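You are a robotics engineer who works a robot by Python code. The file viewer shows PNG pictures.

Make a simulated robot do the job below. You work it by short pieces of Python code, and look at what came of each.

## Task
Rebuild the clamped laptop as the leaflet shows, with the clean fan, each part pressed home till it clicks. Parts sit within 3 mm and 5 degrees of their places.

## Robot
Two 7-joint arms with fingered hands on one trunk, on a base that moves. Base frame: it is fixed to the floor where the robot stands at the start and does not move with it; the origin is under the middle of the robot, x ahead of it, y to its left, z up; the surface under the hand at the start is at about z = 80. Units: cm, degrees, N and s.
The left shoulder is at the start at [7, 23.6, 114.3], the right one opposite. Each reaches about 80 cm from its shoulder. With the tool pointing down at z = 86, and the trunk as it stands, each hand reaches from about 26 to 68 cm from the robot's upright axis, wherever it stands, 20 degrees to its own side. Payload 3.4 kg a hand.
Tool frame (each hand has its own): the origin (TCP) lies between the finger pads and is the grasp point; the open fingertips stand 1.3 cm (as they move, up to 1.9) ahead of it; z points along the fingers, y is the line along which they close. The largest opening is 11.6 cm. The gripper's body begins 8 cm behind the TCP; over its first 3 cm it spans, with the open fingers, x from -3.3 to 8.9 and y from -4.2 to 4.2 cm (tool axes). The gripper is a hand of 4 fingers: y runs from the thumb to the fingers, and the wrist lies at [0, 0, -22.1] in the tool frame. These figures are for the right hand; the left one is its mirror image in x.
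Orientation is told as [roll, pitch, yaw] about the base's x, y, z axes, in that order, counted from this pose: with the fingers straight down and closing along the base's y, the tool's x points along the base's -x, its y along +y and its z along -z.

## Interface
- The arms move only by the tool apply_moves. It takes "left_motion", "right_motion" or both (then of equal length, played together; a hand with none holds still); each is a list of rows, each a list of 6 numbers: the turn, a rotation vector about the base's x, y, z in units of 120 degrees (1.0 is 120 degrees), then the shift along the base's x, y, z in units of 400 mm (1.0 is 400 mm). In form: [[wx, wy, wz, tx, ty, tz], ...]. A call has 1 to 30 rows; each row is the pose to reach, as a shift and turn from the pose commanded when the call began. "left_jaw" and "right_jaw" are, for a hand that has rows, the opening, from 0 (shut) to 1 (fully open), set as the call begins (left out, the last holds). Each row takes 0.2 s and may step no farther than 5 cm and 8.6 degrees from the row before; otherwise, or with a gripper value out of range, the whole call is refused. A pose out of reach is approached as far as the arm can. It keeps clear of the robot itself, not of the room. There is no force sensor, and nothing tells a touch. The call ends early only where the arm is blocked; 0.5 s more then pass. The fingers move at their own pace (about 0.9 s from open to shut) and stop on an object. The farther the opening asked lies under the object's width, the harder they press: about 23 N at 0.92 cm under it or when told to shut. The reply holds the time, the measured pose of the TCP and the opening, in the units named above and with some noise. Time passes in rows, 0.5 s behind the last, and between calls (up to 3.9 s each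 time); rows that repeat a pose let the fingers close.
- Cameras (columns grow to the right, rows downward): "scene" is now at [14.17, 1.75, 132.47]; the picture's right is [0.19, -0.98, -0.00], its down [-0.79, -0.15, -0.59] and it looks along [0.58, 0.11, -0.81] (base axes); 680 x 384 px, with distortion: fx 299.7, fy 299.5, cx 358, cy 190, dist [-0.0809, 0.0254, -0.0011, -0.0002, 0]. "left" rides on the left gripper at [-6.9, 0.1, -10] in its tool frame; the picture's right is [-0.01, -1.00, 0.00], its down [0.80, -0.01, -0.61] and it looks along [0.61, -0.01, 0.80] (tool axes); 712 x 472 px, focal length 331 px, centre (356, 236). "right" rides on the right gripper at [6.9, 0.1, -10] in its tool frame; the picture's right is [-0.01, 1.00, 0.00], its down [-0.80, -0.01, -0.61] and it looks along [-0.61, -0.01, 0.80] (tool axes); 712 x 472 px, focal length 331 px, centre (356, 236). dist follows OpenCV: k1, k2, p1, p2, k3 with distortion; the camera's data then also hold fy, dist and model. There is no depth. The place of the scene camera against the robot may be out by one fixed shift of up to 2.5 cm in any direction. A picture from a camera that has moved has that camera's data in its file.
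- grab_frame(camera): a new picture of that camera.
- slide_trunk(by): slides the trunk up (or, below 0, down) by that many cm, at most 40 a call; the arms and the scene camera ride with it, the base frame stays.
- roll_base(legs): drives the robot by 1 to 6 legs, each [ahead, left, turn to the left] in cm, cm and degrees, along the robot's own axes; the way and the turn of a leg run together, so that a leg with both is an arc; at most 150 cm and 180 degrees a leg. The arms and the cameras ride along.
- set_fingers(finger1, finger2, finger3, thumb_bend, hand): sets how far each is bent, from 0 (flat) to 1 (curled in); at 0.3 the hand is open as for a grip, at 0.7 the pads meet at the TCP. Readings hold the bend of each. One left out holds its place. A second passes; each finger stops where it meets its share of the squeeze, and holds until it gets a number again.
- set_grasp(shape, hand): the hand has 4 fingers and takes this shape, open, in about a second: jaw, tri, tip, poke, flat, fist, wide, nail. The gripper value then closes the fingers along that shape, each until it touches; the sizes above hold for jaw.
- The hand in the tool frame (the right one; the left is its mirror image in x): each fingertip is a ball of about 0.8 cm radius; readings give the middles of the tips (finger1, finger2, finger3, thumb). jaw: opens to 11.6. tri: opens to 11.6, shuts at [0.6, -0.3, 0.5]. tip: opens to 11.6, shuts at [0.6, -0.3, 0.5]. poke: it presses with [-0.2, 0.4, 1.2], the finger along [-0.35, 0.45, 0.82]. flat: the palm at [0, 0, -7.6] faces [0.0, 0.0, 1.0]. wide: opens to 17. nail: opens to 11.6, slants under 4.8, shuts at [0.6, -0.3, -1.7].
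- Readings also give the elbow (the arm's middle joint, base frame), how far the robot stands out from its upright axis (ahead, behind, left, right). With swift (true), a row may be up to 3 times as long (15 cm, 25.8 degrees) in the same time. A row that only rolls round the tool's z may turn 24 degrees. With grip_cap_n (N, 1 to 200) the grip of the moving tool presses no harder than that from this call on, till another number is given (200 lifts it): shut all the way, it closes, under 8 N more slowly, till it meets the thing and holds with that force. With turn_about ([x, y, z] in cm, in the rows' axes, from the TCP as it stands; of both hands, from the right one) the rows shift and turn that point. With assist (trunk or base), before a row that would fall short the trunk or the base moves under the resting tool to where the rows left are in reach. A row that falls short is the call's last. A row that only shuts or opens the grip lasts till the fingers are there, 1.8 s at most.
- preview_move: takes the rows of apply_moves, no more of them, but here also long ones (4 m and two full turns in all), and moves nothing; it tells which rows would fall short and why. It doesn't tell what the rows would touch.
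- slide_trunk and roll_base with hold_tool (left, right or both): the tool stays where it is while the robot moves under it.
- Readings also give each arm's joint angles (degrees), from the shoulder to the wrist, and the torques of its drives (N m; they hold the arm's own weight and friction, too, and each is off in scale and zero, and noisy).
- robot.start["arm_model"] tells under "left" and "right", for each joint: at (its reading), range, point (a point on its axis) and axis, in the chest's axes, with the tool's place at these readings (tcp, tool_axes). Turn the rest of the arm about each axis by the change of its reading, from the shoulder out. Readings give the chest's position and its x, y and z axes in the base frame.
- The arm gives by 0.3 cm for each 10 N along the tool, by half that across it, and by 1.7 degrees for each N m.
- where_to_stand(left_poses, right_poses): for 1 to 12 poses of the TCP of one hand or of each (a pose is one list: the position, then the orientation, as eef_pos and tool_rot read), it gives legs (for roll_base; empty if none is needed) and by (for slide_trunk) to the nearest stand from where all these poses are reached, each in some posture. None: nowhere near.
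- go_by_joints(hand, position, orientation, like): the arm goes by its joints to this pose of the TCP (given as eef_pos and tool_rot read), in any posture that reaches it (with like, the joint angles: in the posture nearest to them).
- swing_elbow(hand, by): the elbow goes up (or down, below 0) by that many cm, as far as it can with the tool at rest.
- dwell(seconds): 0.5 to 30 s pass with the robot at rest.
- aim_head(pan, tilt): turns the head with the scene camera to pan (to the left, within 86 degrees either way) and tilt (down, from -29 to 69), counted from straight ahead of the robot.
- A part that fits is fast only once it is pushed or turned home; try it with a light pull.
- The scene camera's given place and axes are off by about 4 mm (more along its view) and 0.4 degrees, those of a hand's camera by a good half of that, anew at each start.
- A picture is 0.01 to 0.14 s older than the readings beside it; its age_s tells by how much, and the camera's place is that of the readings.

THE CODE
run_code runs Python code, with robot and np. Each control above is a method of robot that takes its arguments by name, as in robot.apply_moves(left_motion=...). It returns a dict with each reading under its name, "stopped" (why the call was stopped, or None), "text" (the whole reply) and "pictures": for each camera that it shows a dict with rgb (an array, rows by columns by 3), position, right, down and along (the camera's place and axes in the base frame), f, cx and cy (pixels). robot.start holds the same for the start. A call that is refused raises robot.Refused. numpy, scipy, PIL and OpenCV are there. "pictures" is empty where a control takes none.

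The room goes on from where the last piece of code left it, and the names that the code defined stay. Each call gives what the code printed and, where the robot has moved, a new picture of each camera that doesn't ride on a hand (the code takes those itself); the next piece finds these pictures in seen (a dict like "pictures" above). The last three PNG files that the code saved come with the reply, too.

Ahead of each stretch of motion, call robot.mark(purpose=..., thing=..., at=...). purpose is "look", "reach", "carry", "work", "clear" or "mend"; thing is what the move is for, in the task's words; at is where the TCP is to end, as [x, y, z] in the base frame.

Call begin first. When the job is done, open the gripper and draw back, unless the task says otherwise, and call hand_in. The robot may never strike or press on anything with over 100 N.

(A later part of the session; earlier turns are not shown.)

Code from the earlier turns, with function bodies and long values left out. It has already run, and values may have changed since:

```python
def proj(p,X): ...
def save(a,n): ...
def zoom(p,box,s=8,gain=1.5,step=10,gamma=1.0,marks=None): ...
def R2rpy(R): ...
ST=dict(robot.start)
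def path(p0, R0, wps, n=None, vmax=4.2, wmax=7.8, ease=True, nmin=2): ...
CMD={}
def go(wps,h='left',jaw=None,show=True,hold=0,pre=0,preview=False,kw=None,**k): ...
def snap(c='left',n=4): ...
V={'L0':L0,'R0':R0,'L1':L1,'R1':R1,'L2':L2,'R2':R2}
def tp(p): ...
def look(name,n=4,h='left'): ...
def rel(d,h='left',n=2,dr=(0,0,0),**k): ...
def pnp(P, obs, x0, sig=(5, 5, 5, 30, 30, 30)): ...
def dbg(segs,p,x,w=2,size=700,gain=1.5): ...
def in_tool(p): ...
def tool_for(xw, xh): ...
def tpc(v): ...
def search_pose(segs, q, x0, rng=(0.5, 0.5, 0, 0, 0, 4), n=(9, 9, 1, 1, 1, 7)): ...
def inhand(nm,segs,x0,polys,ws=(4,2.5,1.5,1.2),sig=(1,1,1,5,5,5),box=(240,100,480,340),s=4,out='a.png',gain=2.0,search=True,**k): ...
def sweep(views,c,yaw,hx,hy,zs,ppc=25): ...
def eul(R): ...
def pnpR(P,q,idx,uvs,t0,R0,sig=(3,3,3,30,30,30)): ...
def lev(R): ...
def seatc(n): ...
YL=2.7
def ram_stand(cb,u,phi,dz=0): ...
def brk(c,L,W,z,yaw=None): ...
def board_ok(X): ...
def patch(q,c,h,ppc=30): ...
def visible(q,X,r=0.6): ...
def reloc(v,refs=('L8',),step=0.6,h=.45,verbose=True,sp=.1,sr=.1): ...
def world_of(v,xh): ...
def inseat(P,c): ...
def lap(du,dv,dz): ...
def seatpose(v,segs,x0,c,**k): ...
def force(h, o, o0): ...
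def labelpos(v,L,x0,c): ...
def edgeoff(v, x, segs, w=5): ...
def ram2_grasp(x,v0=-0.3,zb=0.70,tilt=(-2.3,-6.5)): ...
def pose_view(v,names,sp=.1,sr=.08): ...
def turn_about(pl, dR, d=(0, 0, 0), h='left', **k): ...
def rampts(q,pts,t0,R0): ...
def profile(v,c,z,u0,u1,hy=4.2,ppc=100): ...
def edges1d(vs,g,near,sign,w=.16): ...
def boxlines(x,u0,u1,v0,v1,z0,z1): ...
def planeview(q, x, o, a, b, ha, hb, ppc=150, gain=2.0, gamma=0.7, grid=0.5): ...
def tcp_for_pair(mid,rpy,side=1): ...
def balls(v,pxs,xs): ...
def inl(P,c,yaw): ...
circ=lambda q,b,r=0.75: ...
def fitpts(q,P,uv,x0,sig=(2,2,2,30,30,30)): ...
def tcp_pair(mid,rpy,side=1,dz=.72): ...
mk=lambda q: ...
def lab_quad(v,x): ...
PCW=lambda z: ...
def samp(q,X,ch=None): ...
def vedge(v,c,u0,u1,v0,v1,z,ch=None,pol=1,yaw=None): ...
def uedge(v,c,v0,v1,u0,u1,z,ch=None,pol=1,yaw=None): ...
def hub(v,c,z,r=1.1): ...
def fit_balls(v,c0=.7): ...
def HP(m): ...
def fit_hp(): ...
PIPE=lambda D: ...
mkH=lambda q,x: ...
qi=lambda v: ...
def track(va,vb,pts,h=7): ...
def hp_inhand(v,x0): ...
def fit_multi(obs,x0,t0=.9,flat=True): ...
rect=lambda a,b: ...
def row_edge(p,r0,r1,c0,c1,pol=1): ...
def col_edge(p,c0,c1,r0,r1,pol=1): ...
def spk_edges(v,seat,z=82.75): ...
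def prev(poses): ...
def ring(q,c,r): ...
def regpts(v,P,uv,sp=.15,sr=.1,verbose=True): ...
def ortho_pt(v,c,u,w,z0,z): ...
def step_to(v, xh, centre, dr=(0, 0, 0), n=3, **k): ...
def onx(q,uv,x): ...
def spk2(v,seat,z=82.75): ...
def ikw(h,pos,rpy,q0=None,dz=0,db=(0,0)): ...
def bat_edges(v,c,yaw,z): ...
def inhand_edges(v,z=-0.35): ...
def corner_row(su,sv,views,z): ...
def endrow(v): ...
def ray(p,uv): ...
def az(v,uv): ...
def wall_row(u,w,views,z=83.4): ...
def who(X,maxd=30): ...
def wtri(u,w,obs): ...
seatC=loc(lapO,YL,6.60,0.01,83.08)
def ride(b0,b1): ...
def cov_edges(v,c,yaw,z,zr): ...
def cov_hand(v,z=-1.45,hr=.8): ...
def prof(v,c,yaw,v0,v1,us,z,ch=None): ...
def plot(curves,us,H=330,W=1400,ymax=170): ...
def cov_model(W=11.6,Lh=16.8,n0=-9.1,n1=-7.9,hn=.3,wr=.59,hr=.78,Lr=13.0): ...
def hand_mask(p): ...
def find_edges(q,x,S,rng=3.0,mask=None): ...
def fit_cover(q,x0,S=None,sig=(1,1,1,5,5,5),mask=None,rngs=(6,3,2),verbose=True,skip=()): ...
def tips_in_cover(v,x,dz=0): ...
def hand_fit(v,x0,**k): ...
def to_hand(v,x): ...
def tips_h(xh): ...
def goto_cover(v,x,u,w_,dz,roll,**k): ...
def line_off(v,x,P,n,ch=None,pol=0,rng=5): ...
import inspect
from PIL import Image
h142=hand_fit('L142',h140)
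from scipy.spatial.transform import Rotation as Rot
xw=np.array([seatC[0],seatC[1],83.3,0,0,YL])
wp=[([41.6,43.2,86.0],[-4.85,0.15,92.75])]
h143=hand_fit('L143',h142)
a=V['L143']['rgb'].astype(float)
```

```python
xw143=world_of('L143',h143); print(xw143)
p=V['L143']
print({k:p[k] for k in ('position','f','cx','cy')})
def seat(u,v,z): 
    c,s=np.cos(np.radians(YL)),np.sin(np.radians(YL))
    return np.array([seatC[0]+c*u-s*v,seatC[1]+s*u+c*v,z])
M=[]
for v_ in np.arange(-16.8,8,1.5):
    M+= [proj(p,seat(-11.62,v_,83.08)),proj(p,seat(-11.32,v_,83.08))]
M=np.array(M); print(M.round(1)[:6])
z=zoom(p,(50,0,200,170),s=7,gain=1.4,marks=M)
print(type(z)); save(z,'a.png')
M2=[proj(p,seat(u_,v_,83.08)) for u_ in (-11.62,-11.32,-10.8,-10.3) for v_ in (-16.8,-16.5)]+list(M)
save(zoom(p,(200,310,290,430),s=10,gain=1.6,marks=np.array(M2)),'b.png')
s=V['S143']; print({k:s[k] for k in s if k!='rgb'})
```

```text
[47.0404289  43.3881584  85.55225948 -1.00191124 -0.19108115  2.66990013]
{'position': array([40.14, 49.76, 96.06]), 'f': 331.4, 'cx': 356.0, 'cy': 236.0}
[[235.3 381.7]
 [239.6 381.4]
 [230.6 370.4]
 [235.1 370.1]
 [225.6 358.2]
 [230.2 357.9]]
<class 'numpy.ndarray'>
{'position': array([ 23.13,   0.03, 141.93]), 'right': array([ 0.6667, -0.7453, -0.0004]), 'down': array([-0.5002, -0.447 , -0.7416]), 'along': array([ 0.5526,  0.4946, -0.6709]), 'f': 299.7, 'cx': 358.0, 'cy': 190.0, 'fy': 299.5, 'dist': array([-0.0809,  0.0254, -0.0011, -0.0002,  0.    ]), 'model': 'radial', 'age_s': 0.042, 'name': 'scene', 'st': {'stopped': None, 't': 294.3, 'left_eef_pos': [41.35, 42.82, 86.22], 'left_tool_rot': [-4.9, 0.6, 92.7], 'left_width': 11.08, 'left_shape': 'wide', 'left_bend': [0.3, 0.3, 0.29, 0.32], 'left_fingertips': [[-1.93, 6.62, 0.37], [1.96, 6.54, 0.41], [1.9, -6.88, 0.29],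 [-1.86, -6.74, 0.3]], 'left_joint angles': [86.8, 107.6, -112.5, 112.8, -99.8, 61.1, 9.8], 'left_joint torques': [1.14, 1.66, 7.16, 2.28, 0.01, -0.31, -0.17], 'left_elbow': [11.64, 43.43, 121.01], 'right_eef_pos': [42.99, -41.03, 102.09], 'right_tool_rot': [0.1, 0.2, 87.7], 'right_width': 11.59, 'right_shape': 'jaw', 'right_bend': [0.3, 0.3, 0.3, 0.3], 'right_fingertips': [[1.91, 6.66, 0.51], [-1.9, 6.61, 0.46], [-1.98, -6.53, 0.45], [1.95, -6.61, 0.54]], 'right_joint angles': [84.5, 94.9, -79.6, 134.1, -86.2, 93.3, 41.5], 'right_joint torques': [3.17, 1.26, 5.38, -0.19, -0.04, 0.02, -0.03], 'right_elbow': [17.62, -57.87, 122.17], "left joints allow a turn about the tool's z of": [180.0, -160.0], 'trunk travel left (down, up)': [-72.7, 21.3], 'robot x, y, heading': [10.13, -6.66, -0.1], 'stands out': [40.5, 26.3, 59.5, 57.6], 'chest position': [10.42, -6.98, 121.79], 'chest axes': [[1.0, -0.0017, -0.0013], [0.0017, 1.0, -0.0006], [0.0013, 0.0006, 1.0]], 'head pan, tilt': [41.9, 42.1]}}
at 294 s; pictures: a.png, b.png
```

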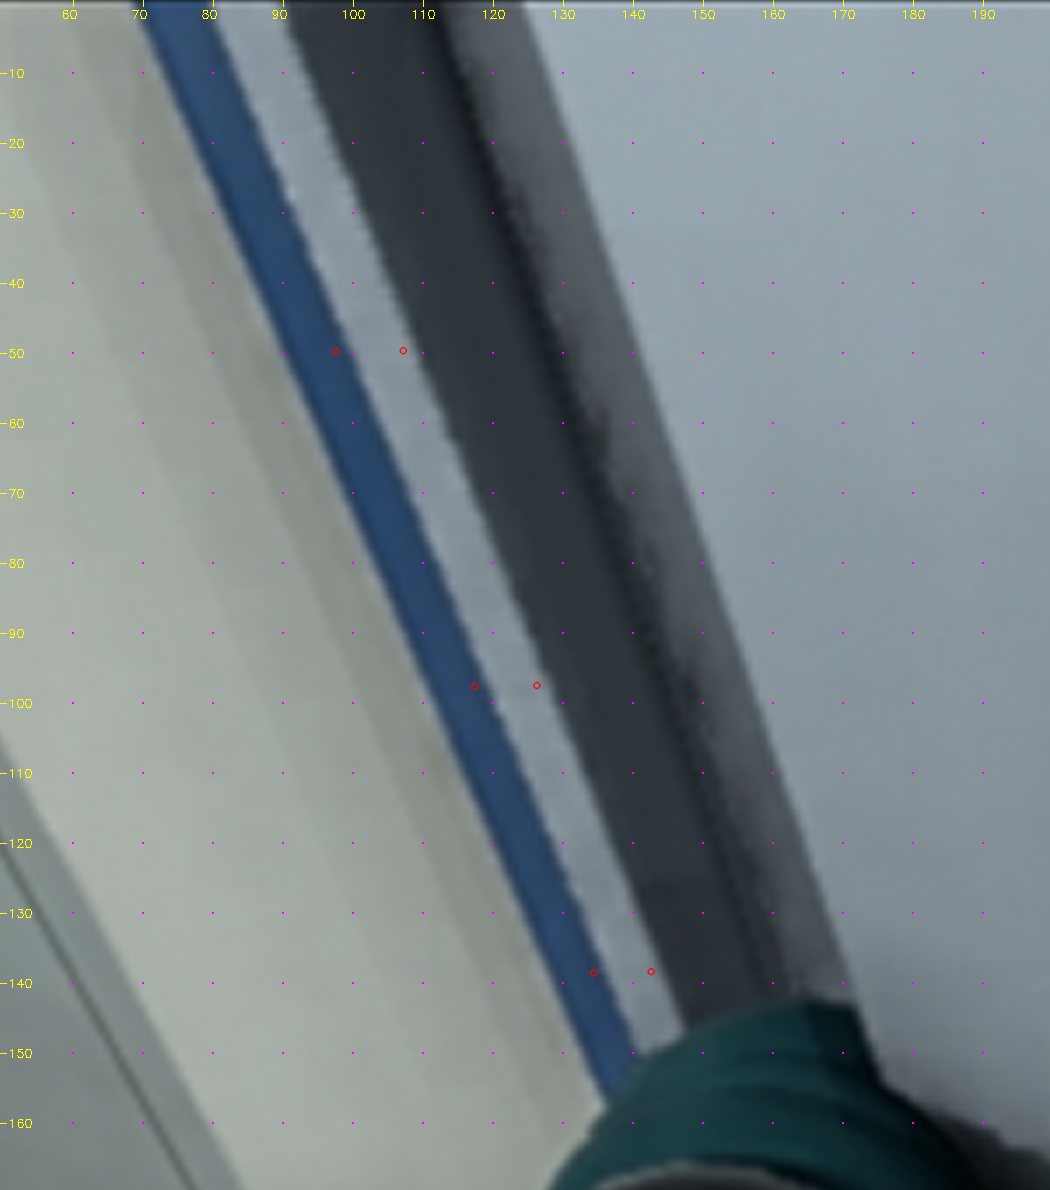

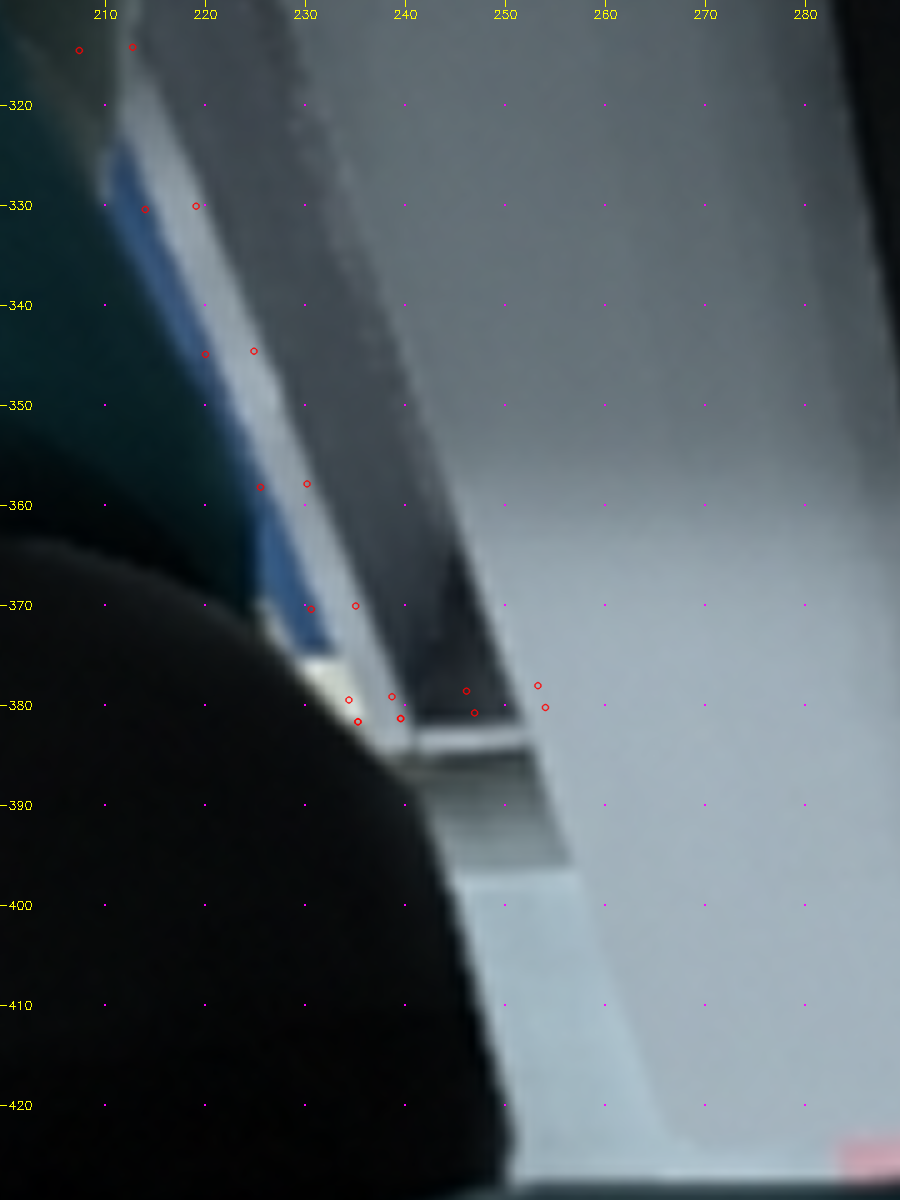

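```python
s=snap('scene',n=8); V['S143']=s
def covpt(x,u,v,w=0):
    R=Rot.from_euler('xyz',x[3:6],degrees=True).as_matrix()
    return np.array(x[:3])+R@np.array([u,v,w])
Mc=np.array([proj(s,covpt(xw143,a*11.6,b*16.8)) for a in (-1,1) for b in (-1,1)])
Ms=np.array([proj(s,seat(a*11.62,b*16.8,83.08)) for a in (-1,1) for b in (-1,1)])
print(Mc.round(1),Ms.round(1))
MM=np.r_[Mc,Ms]
save(zoom(s,(270,285,340,350),s=14,gain=1.6,marks=MM),'a.png')
save(zoom(s,(335,215,390,275),s=14,gain=1.6,marks=MM),'b.png')
save(zoom(s,(185,205,245,265),s=14,gain=1.6,marks=MM),'c.png')
```

```text
[[303.6 309.5]
 [212.1 228.2]
 [374.8 237.5]
 [282.5 181.5]] [[295.1 322.6]
 [205.6 238.1]
 [366.8 249.5]
 [276.6 190.4]]
at 294 s; pictures: a.png, b.png, c.png
```

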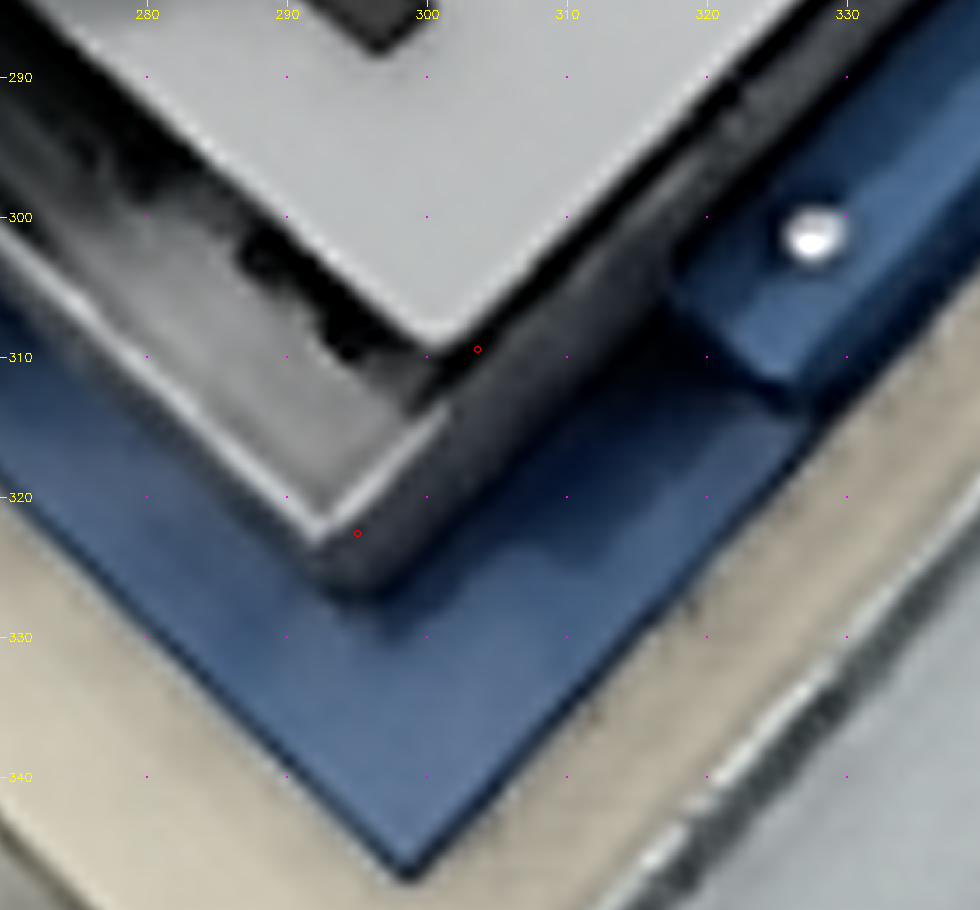

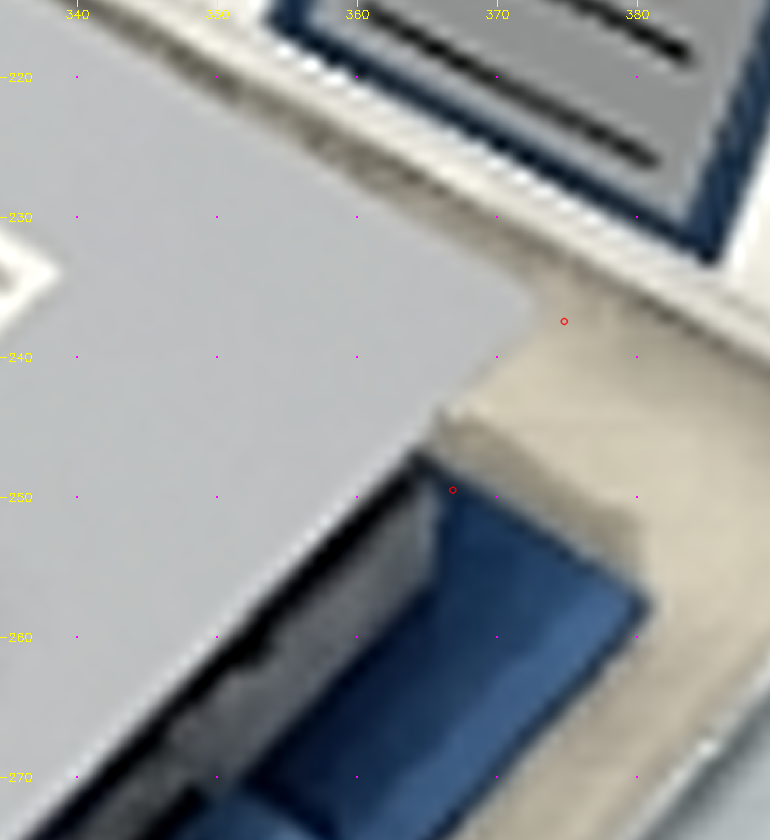

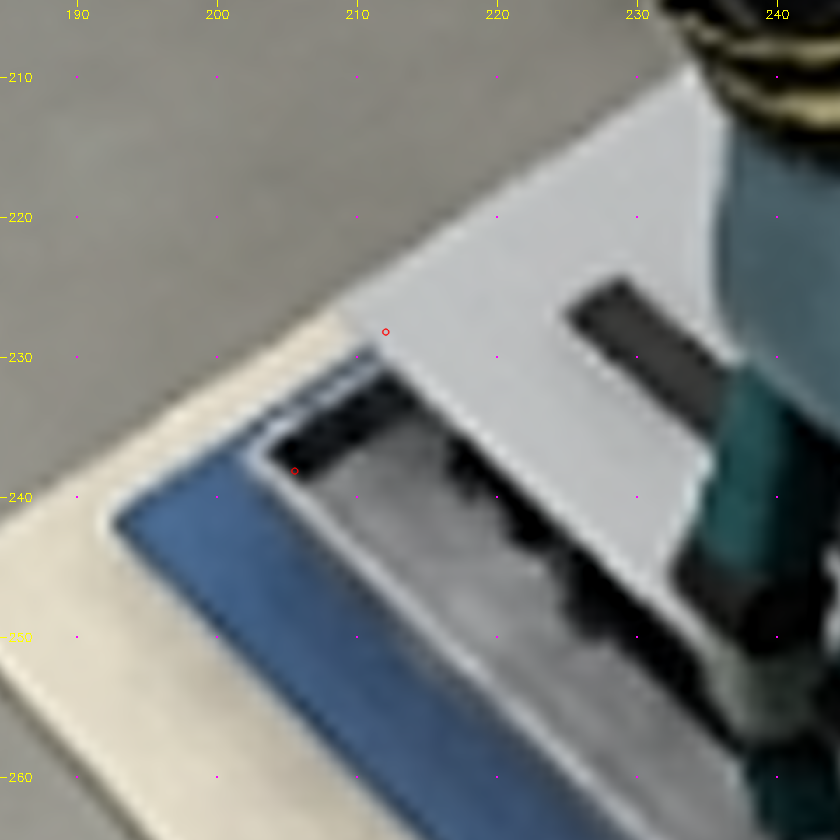

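```python
print(tips_h(h143))
def cover_cmd(v,xh,xnow,xdes):
    # rigid correction that takes cover pose xnow to xdes, applied to the commanded pose
    Rn=Rot.from_euler('xyz',xnow[3:6],degrees=True).as_matrix(); Rd=Rot.from_euler('xyz',xdes[3:6],degrees=True).as_matrix()
    dR=Rd@Rn.T
    tcp=np.array(V[v]['tcp']); tn=np.array(xdes[:3])+dR@(tcp-np.array(xnow[:3]))
    p0,R0=CMD['left']
    return p0+(tn-tcp), R2rpy(dR@R0)
xnow=xw143+np.array([0.0,0.15,0.05,0.25,0,0])
xdes=np.r_[seat(-0.2,0,84.55),0,0,YL]
pc,rc=cover_cmd('L143',h143,xnow,xdes); print(pc,rc)
robot.mark(purpose="carry",thing="cover",at=[float(x) for x in pc])
mid=CMD['left'][0]+(pc-CMD['left'][0])*np.array([0.6,0.6,0.3])
go([(mid,(np.array(R2rpy(CMD['left'][1]))+rc)/2),(pc,rc)],'left',n=5)
look('L144')
h144=hand_fit('L144',h143)
xw144=world_of('L144',h144); print(xw144, inl(xw144[:3],seatC,YL) if False else '')
s=snap('scene',n=8); V['S144']=s
Mc=np.array([proj(s,covpt(xw144,a*11.6,b*16.8)) for a in (-1,1) for b in (-1,1)])
Ms=np.array([proj(s,seat(a*11.62,b*16.8,83.08)) for a in (-1,1) for b in (-1,1)])
print(Mc.round(1),Ms.round(1))
MM=np.r_[Mc,Ms]
A=zoom(s,(275,295,320,340),s=14,gain=1.6,marks=MM);B=zoom(s,(340,225,385,270),s=14,gain=1.6,marks=MM);Cc=zoom(s,(185,212,230,257),s=14,gain=1.6,marks=MM)
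save(np.hstack([Cc,A,B]),'a.png')
Image.fromarray(np.clip(V['L144']['rgb'].astype(float)*1.3,0,255).astype('uint8')).resize((1424,944),Image.LANCZOS).save('b.png')
```

```text
[[-12.25   1.6   -0.3 ]
 [-12.16  -2.29  -0.36]
 [  1.2   -2.24   0.87]
 [  1.06   1.52   0.87]]
[39.05779982 43.45805773 84.9608151 ] [-4.65997614 -0.60217846 92.78060385]
t 295.7 stop None | pos [38.82, 43.18, 85.26] [-4.8, -0.1, 92.7] err [-0.24 -0.28  0.3 ] w 11.08 
   q [88.4, 111.5, -116.7, 115.0, -103.2, 59.6, 9.3] tau [0.18, 1.15, 6.58, 2.71, 0.06, -0.44, -0.19] 
   bend [0.3, 0.3, 0.29, 0.32] tips [[-1.93, 6.62, 0.37], [1.96, 6.54, 0.41], [1.9, -6.88, 0.29], [-1.86, -6.74, 0.3]]
L144 cam-derived tcp [38.84 43.11 85.03] [-4.77 -0.04 92.73] cmd [39.06 43.46 84.96] [-4.66 -0.6  92.78]
[  0.284  -5.61   -1.078  -0.363   4.428 -89.991] {'near': (32, -0.16), 'far': (3, 1.76), 'n0': (38, -0.06), 'n1': (38, 0.34), 'r0': (38, -0.51), 'r1': (29, 0.18), 'right': (2, 0.96), 'nend': (5, -0.04), 'rend': (5, -0.11)}
[44.50234472 43.66181158 84.41972054 -0.3222502  -0.34230064  2.7404228 ] 
[[294.1 321.1]
 [203.8 236.4]
 [366.9 247. ]
 [275.5 188.1]] [[295.2 323. ]
 [205.8 238.6]
 [366.8 249.9]
 [276.7 190.8]]
at 296 s; pictures: scene, a.png, b.png
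```

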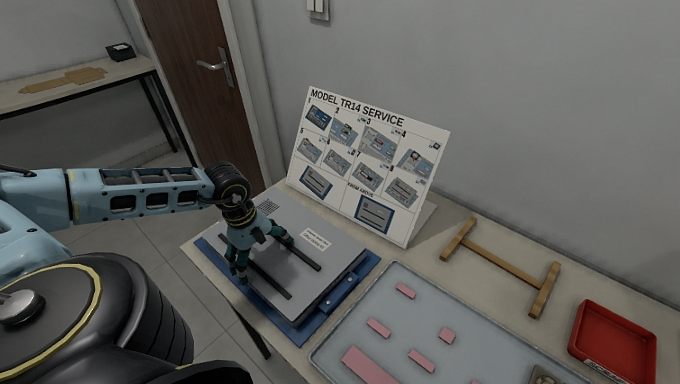

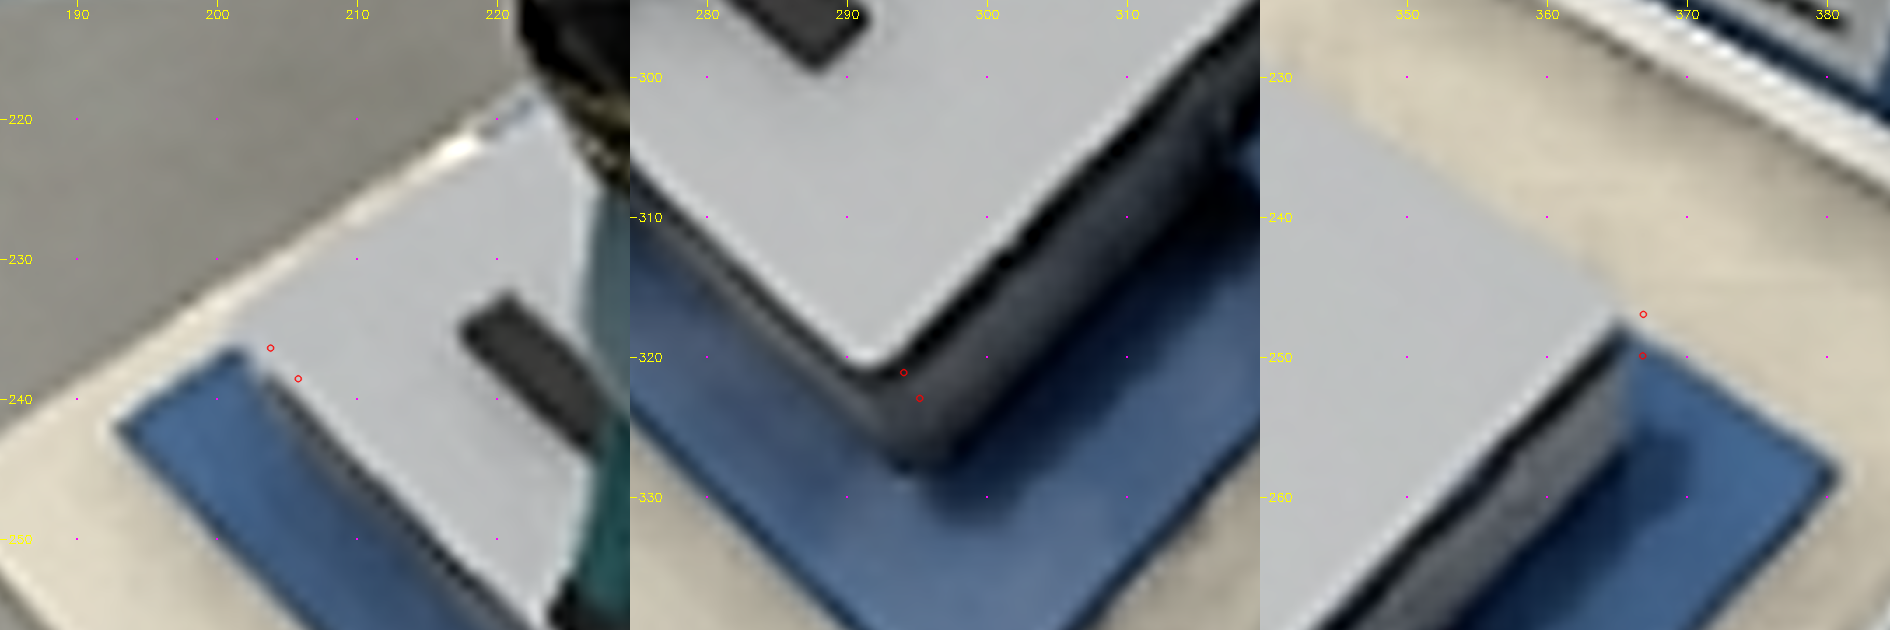

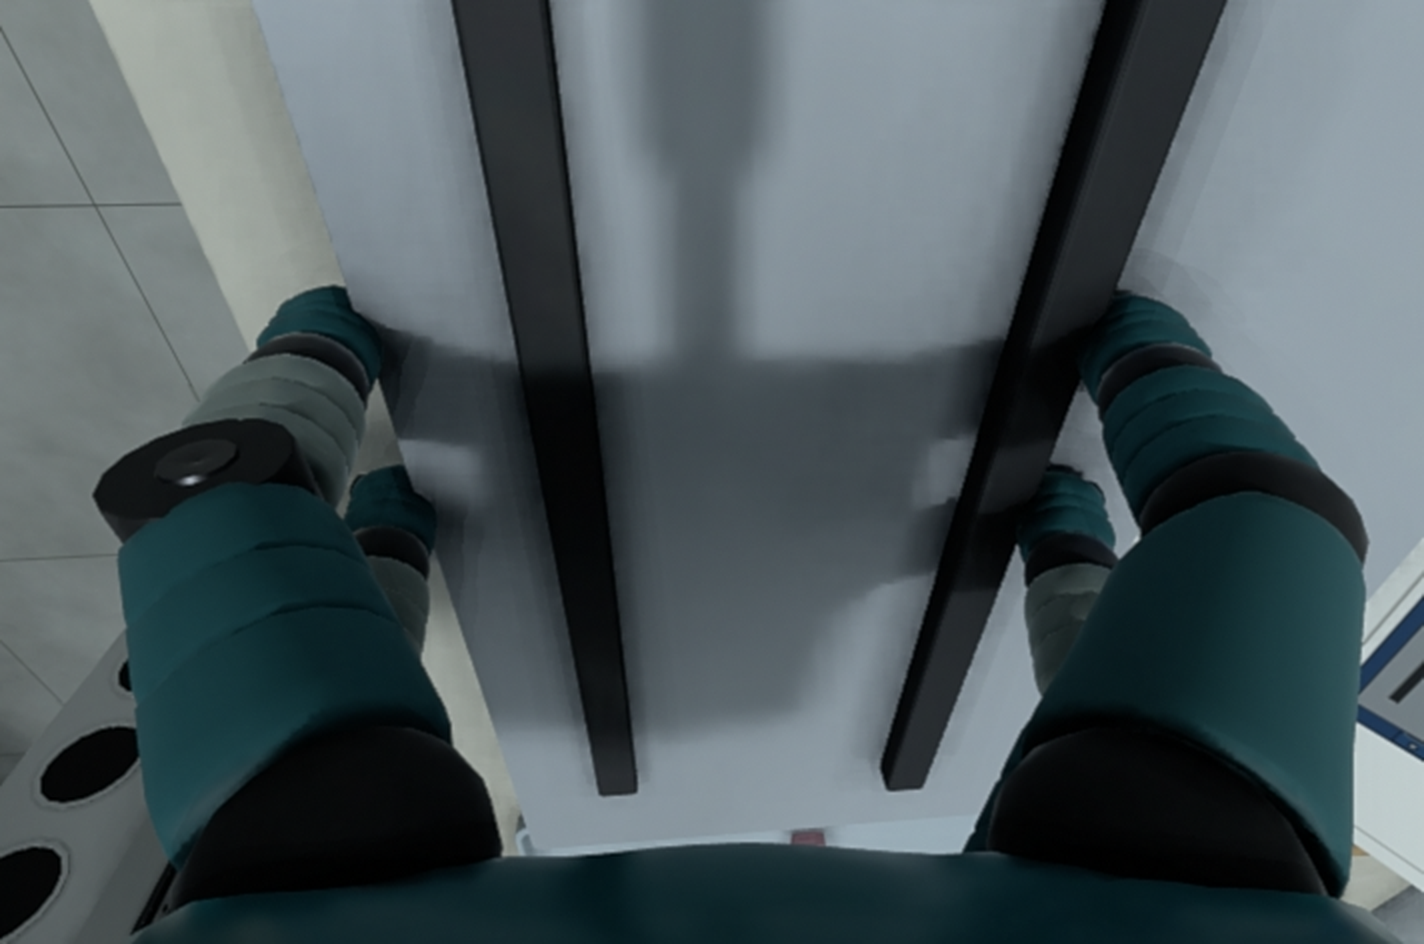

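```python
o0=dict(ST)
robot.mark(purpose="carry",thing="cover",at=[39.05,43.6,83.8])
rel([0.0,0.17,-1.15],n=5,dr=(0,-0.2,0)) if False else go([(CMD['left'][0]+np.array([0.0,0.17,-1.15]),np.array(R2rpy(CMD['left'][1]))+np.array([0.1,-0.2,0]))],'left',n=5)
print(force('left',ST,o0))
look('L145')
h145=hand_fit('L145',h144)
xw145=world_of('L145',h145); print(xw145)
def scene_corners(name,xw=None):
    s=snap('scene',n=8); V[name]=s
    Ms=np.array([proj(s,seat(a*11.62,b*16.8,83.08)) for a in (-1,1) for b in (-1,1)])
    MM=Ms
    if xw is not None:
        Mc=np.array([proj(s,covpt(xw,a*11.6,b*16.8)) for a in (-1,1) for b in (-1,1)]); MM=np.r_[Mc,Ms]; print(Mc.round(1))
    print(Ms.round(1))
    A=zoom(s,(275,295,320,340),s=14,gain=1.6,marks=MM);B=zoom(s,(340,225,385,270),s=14,gain=1.6,marks=MM);Cc=zoom(s,(185,212,230,257),s=14,gain=1.6,marks=MM)
    save(np.hstack([Cc,A,B]),'a.png')
scene_corners('S145',xw145)
Image.fromarray(np.clip(V['L145']['rgb'].astype(float)*1.3,0,255).astype('uint8')).resize((1424,944),Image.LANCZOS).save('b.png')
```

```text
t 297.3 stop None | pos [38.87, 43.32, 84.11] [-4.5, -0.8, 92.6] err [-0.19 -0.31  0.3 ] w 11.13 
   q [87.7, 110.0, -118.1, 113.8, -104.2, 57.6, 10.3] tau [-1.0, 2.11, 5.14, 2.02, 0.02, 0.21, -0.25] 
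   bend [0.31, 0.31, 0.28, 0.32] tips [[-1.87, 6.46, 0.38], [1.96, 6.47, 0.41], [1.9, -6.88, 0.29], [-1.86, -6.74, 0.3]]
[ 2.7 -0.9  1.7]
L145 cam-derived tcp [38.92 43.28 84.2 ] [-4.6  -0.68 92.77] cmd [39.06 43.63 83.81] [-4.56 -0.8  92.78]
[  0.31   -5.625  -1.075  -0.654   4.699 -89.987] {'far': (3, 0.4), 'n0': (38, -0.18), 'n1': (38, 0.34), 'r0': (38, -0.47), 'r1': (29, 0.23), 'nend': (5, -0.32), 'rend': (5, 0.34)}
[44.59229059 43.87053739 83.58146345  0.02615274  0.10320773  2.78414525]
[[294.3 321.8]
 [204.6 237.4]
 [366.2 248.7]
 [275.7 189.8]]
[[295.  322.8]
 [205.8 238.6]
 [366.6 249.8]
 [276.6 190.9]]
at 297 s; pictures: scene, a.png, b.png
```

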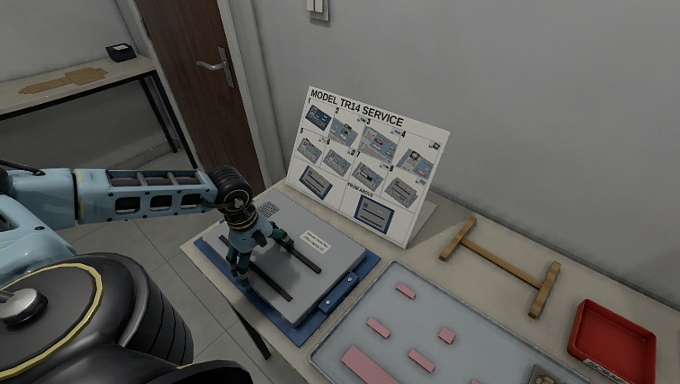

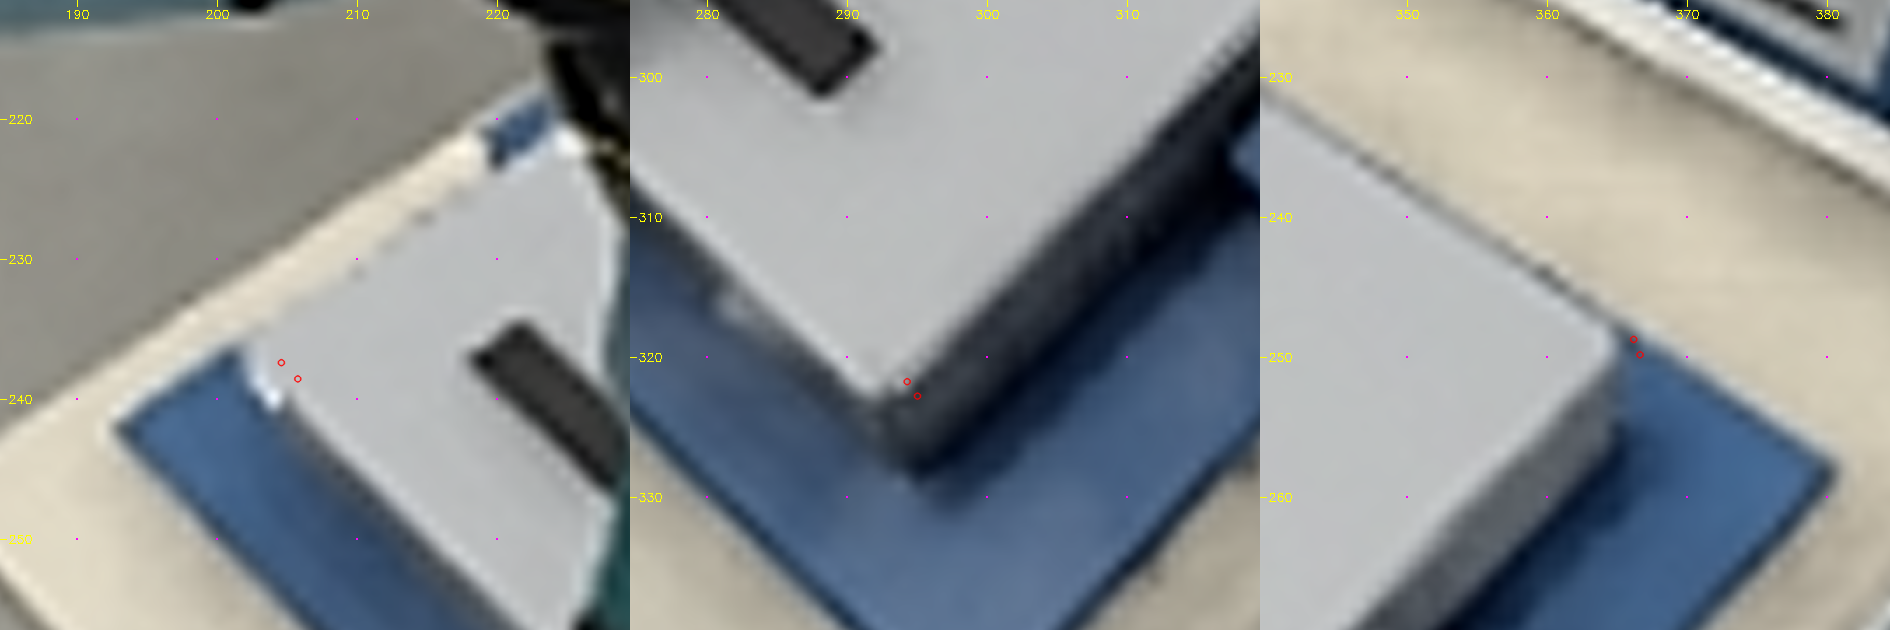

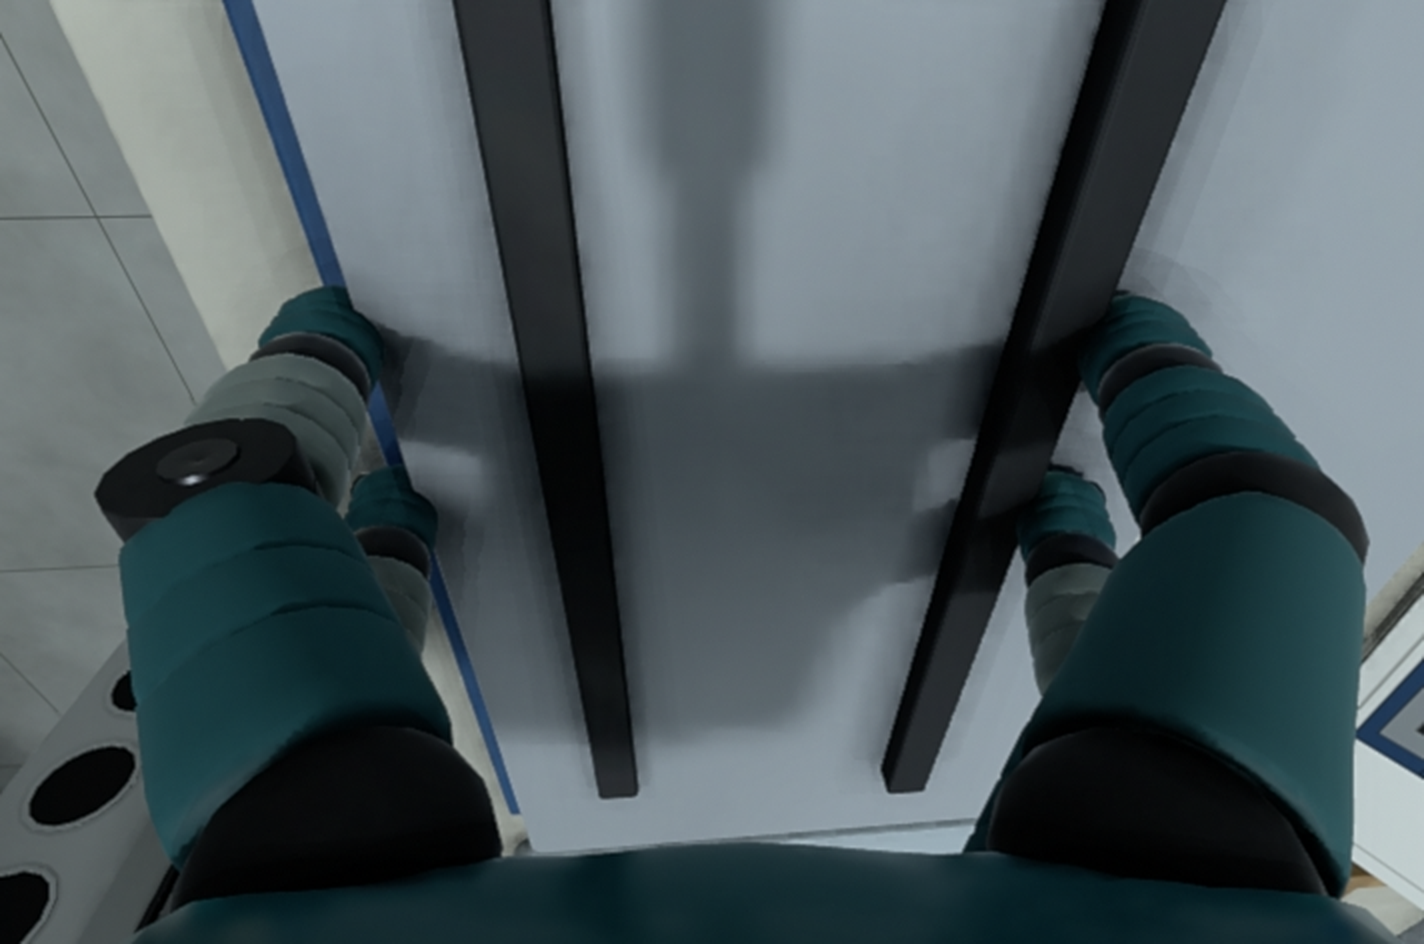

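```python
robot.mark(purpose="clear",thing="cover",at=[float(x) for x in CMD['left'][0]])
rel([0,0,0],n=4,jaw=0.77)
look('L146')
h146=hand_fit('L146',h145)
xw146=world_of('L146',h146); print(xw146)
scene_corners('S146',xw146)
Image.fromarray(np.clip(V['L146']['rgb'].astype(float)*1.3,0,255).astype('uint8')).resize((1424,944),Image.LANCZOS).save('b.png')
```

```text
t 298.9 stop None | pos [38.82, 43.13, 83.96] [-4.7, -0.8, 92.7] err [-0.24 -0.5   0.15] w 13.25 
   q [87.6, 110.0, -118.3, 113.8, -104.4, 57.3, 10.4] tau [0.36, 0.66, 5.87, 2.23, 0.09, -0.23, -0.22] 
   bend [0.22, 0.22, 0.22, 0.31] tips [[-1.9, 7.36, -0.05], [1.91, 7.39, 0.03], [1.87, -7.45, 0.0], [-1.77, -7.37, 0.06]]
L146 cam-derived tcp [38.88 43.2  84.03] [-4.75 -0.72 92.62] cmd [39.06 43.63 83.81] [-4.56 -0.8  92.78]
[  0.242  -5.701  -0.929  -0.661   4.64  -89.975] {'far': (1, 1.0), 'n0': (38, -0.12), 'n1': (38, 0.25), 'r0': (38, -0.48), 'r1': (35, 0.23), 'nend': (5, -0.14), 'rend': (5, 0.1)}
[44.62083815 43.713535   83.5747074   0.05500747 -0.11116344  2.64814761]
[[294.9 322.4]
 [205.2 237.6]
 [366.9 249.1]
 [276.4 189.8]]
[[295.2 322.8]
 [205.8 238.5]
 [366.8 249.9]
 [276.7 190.8]]
at 299 s; pictures: scene, a.png, b.png
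```

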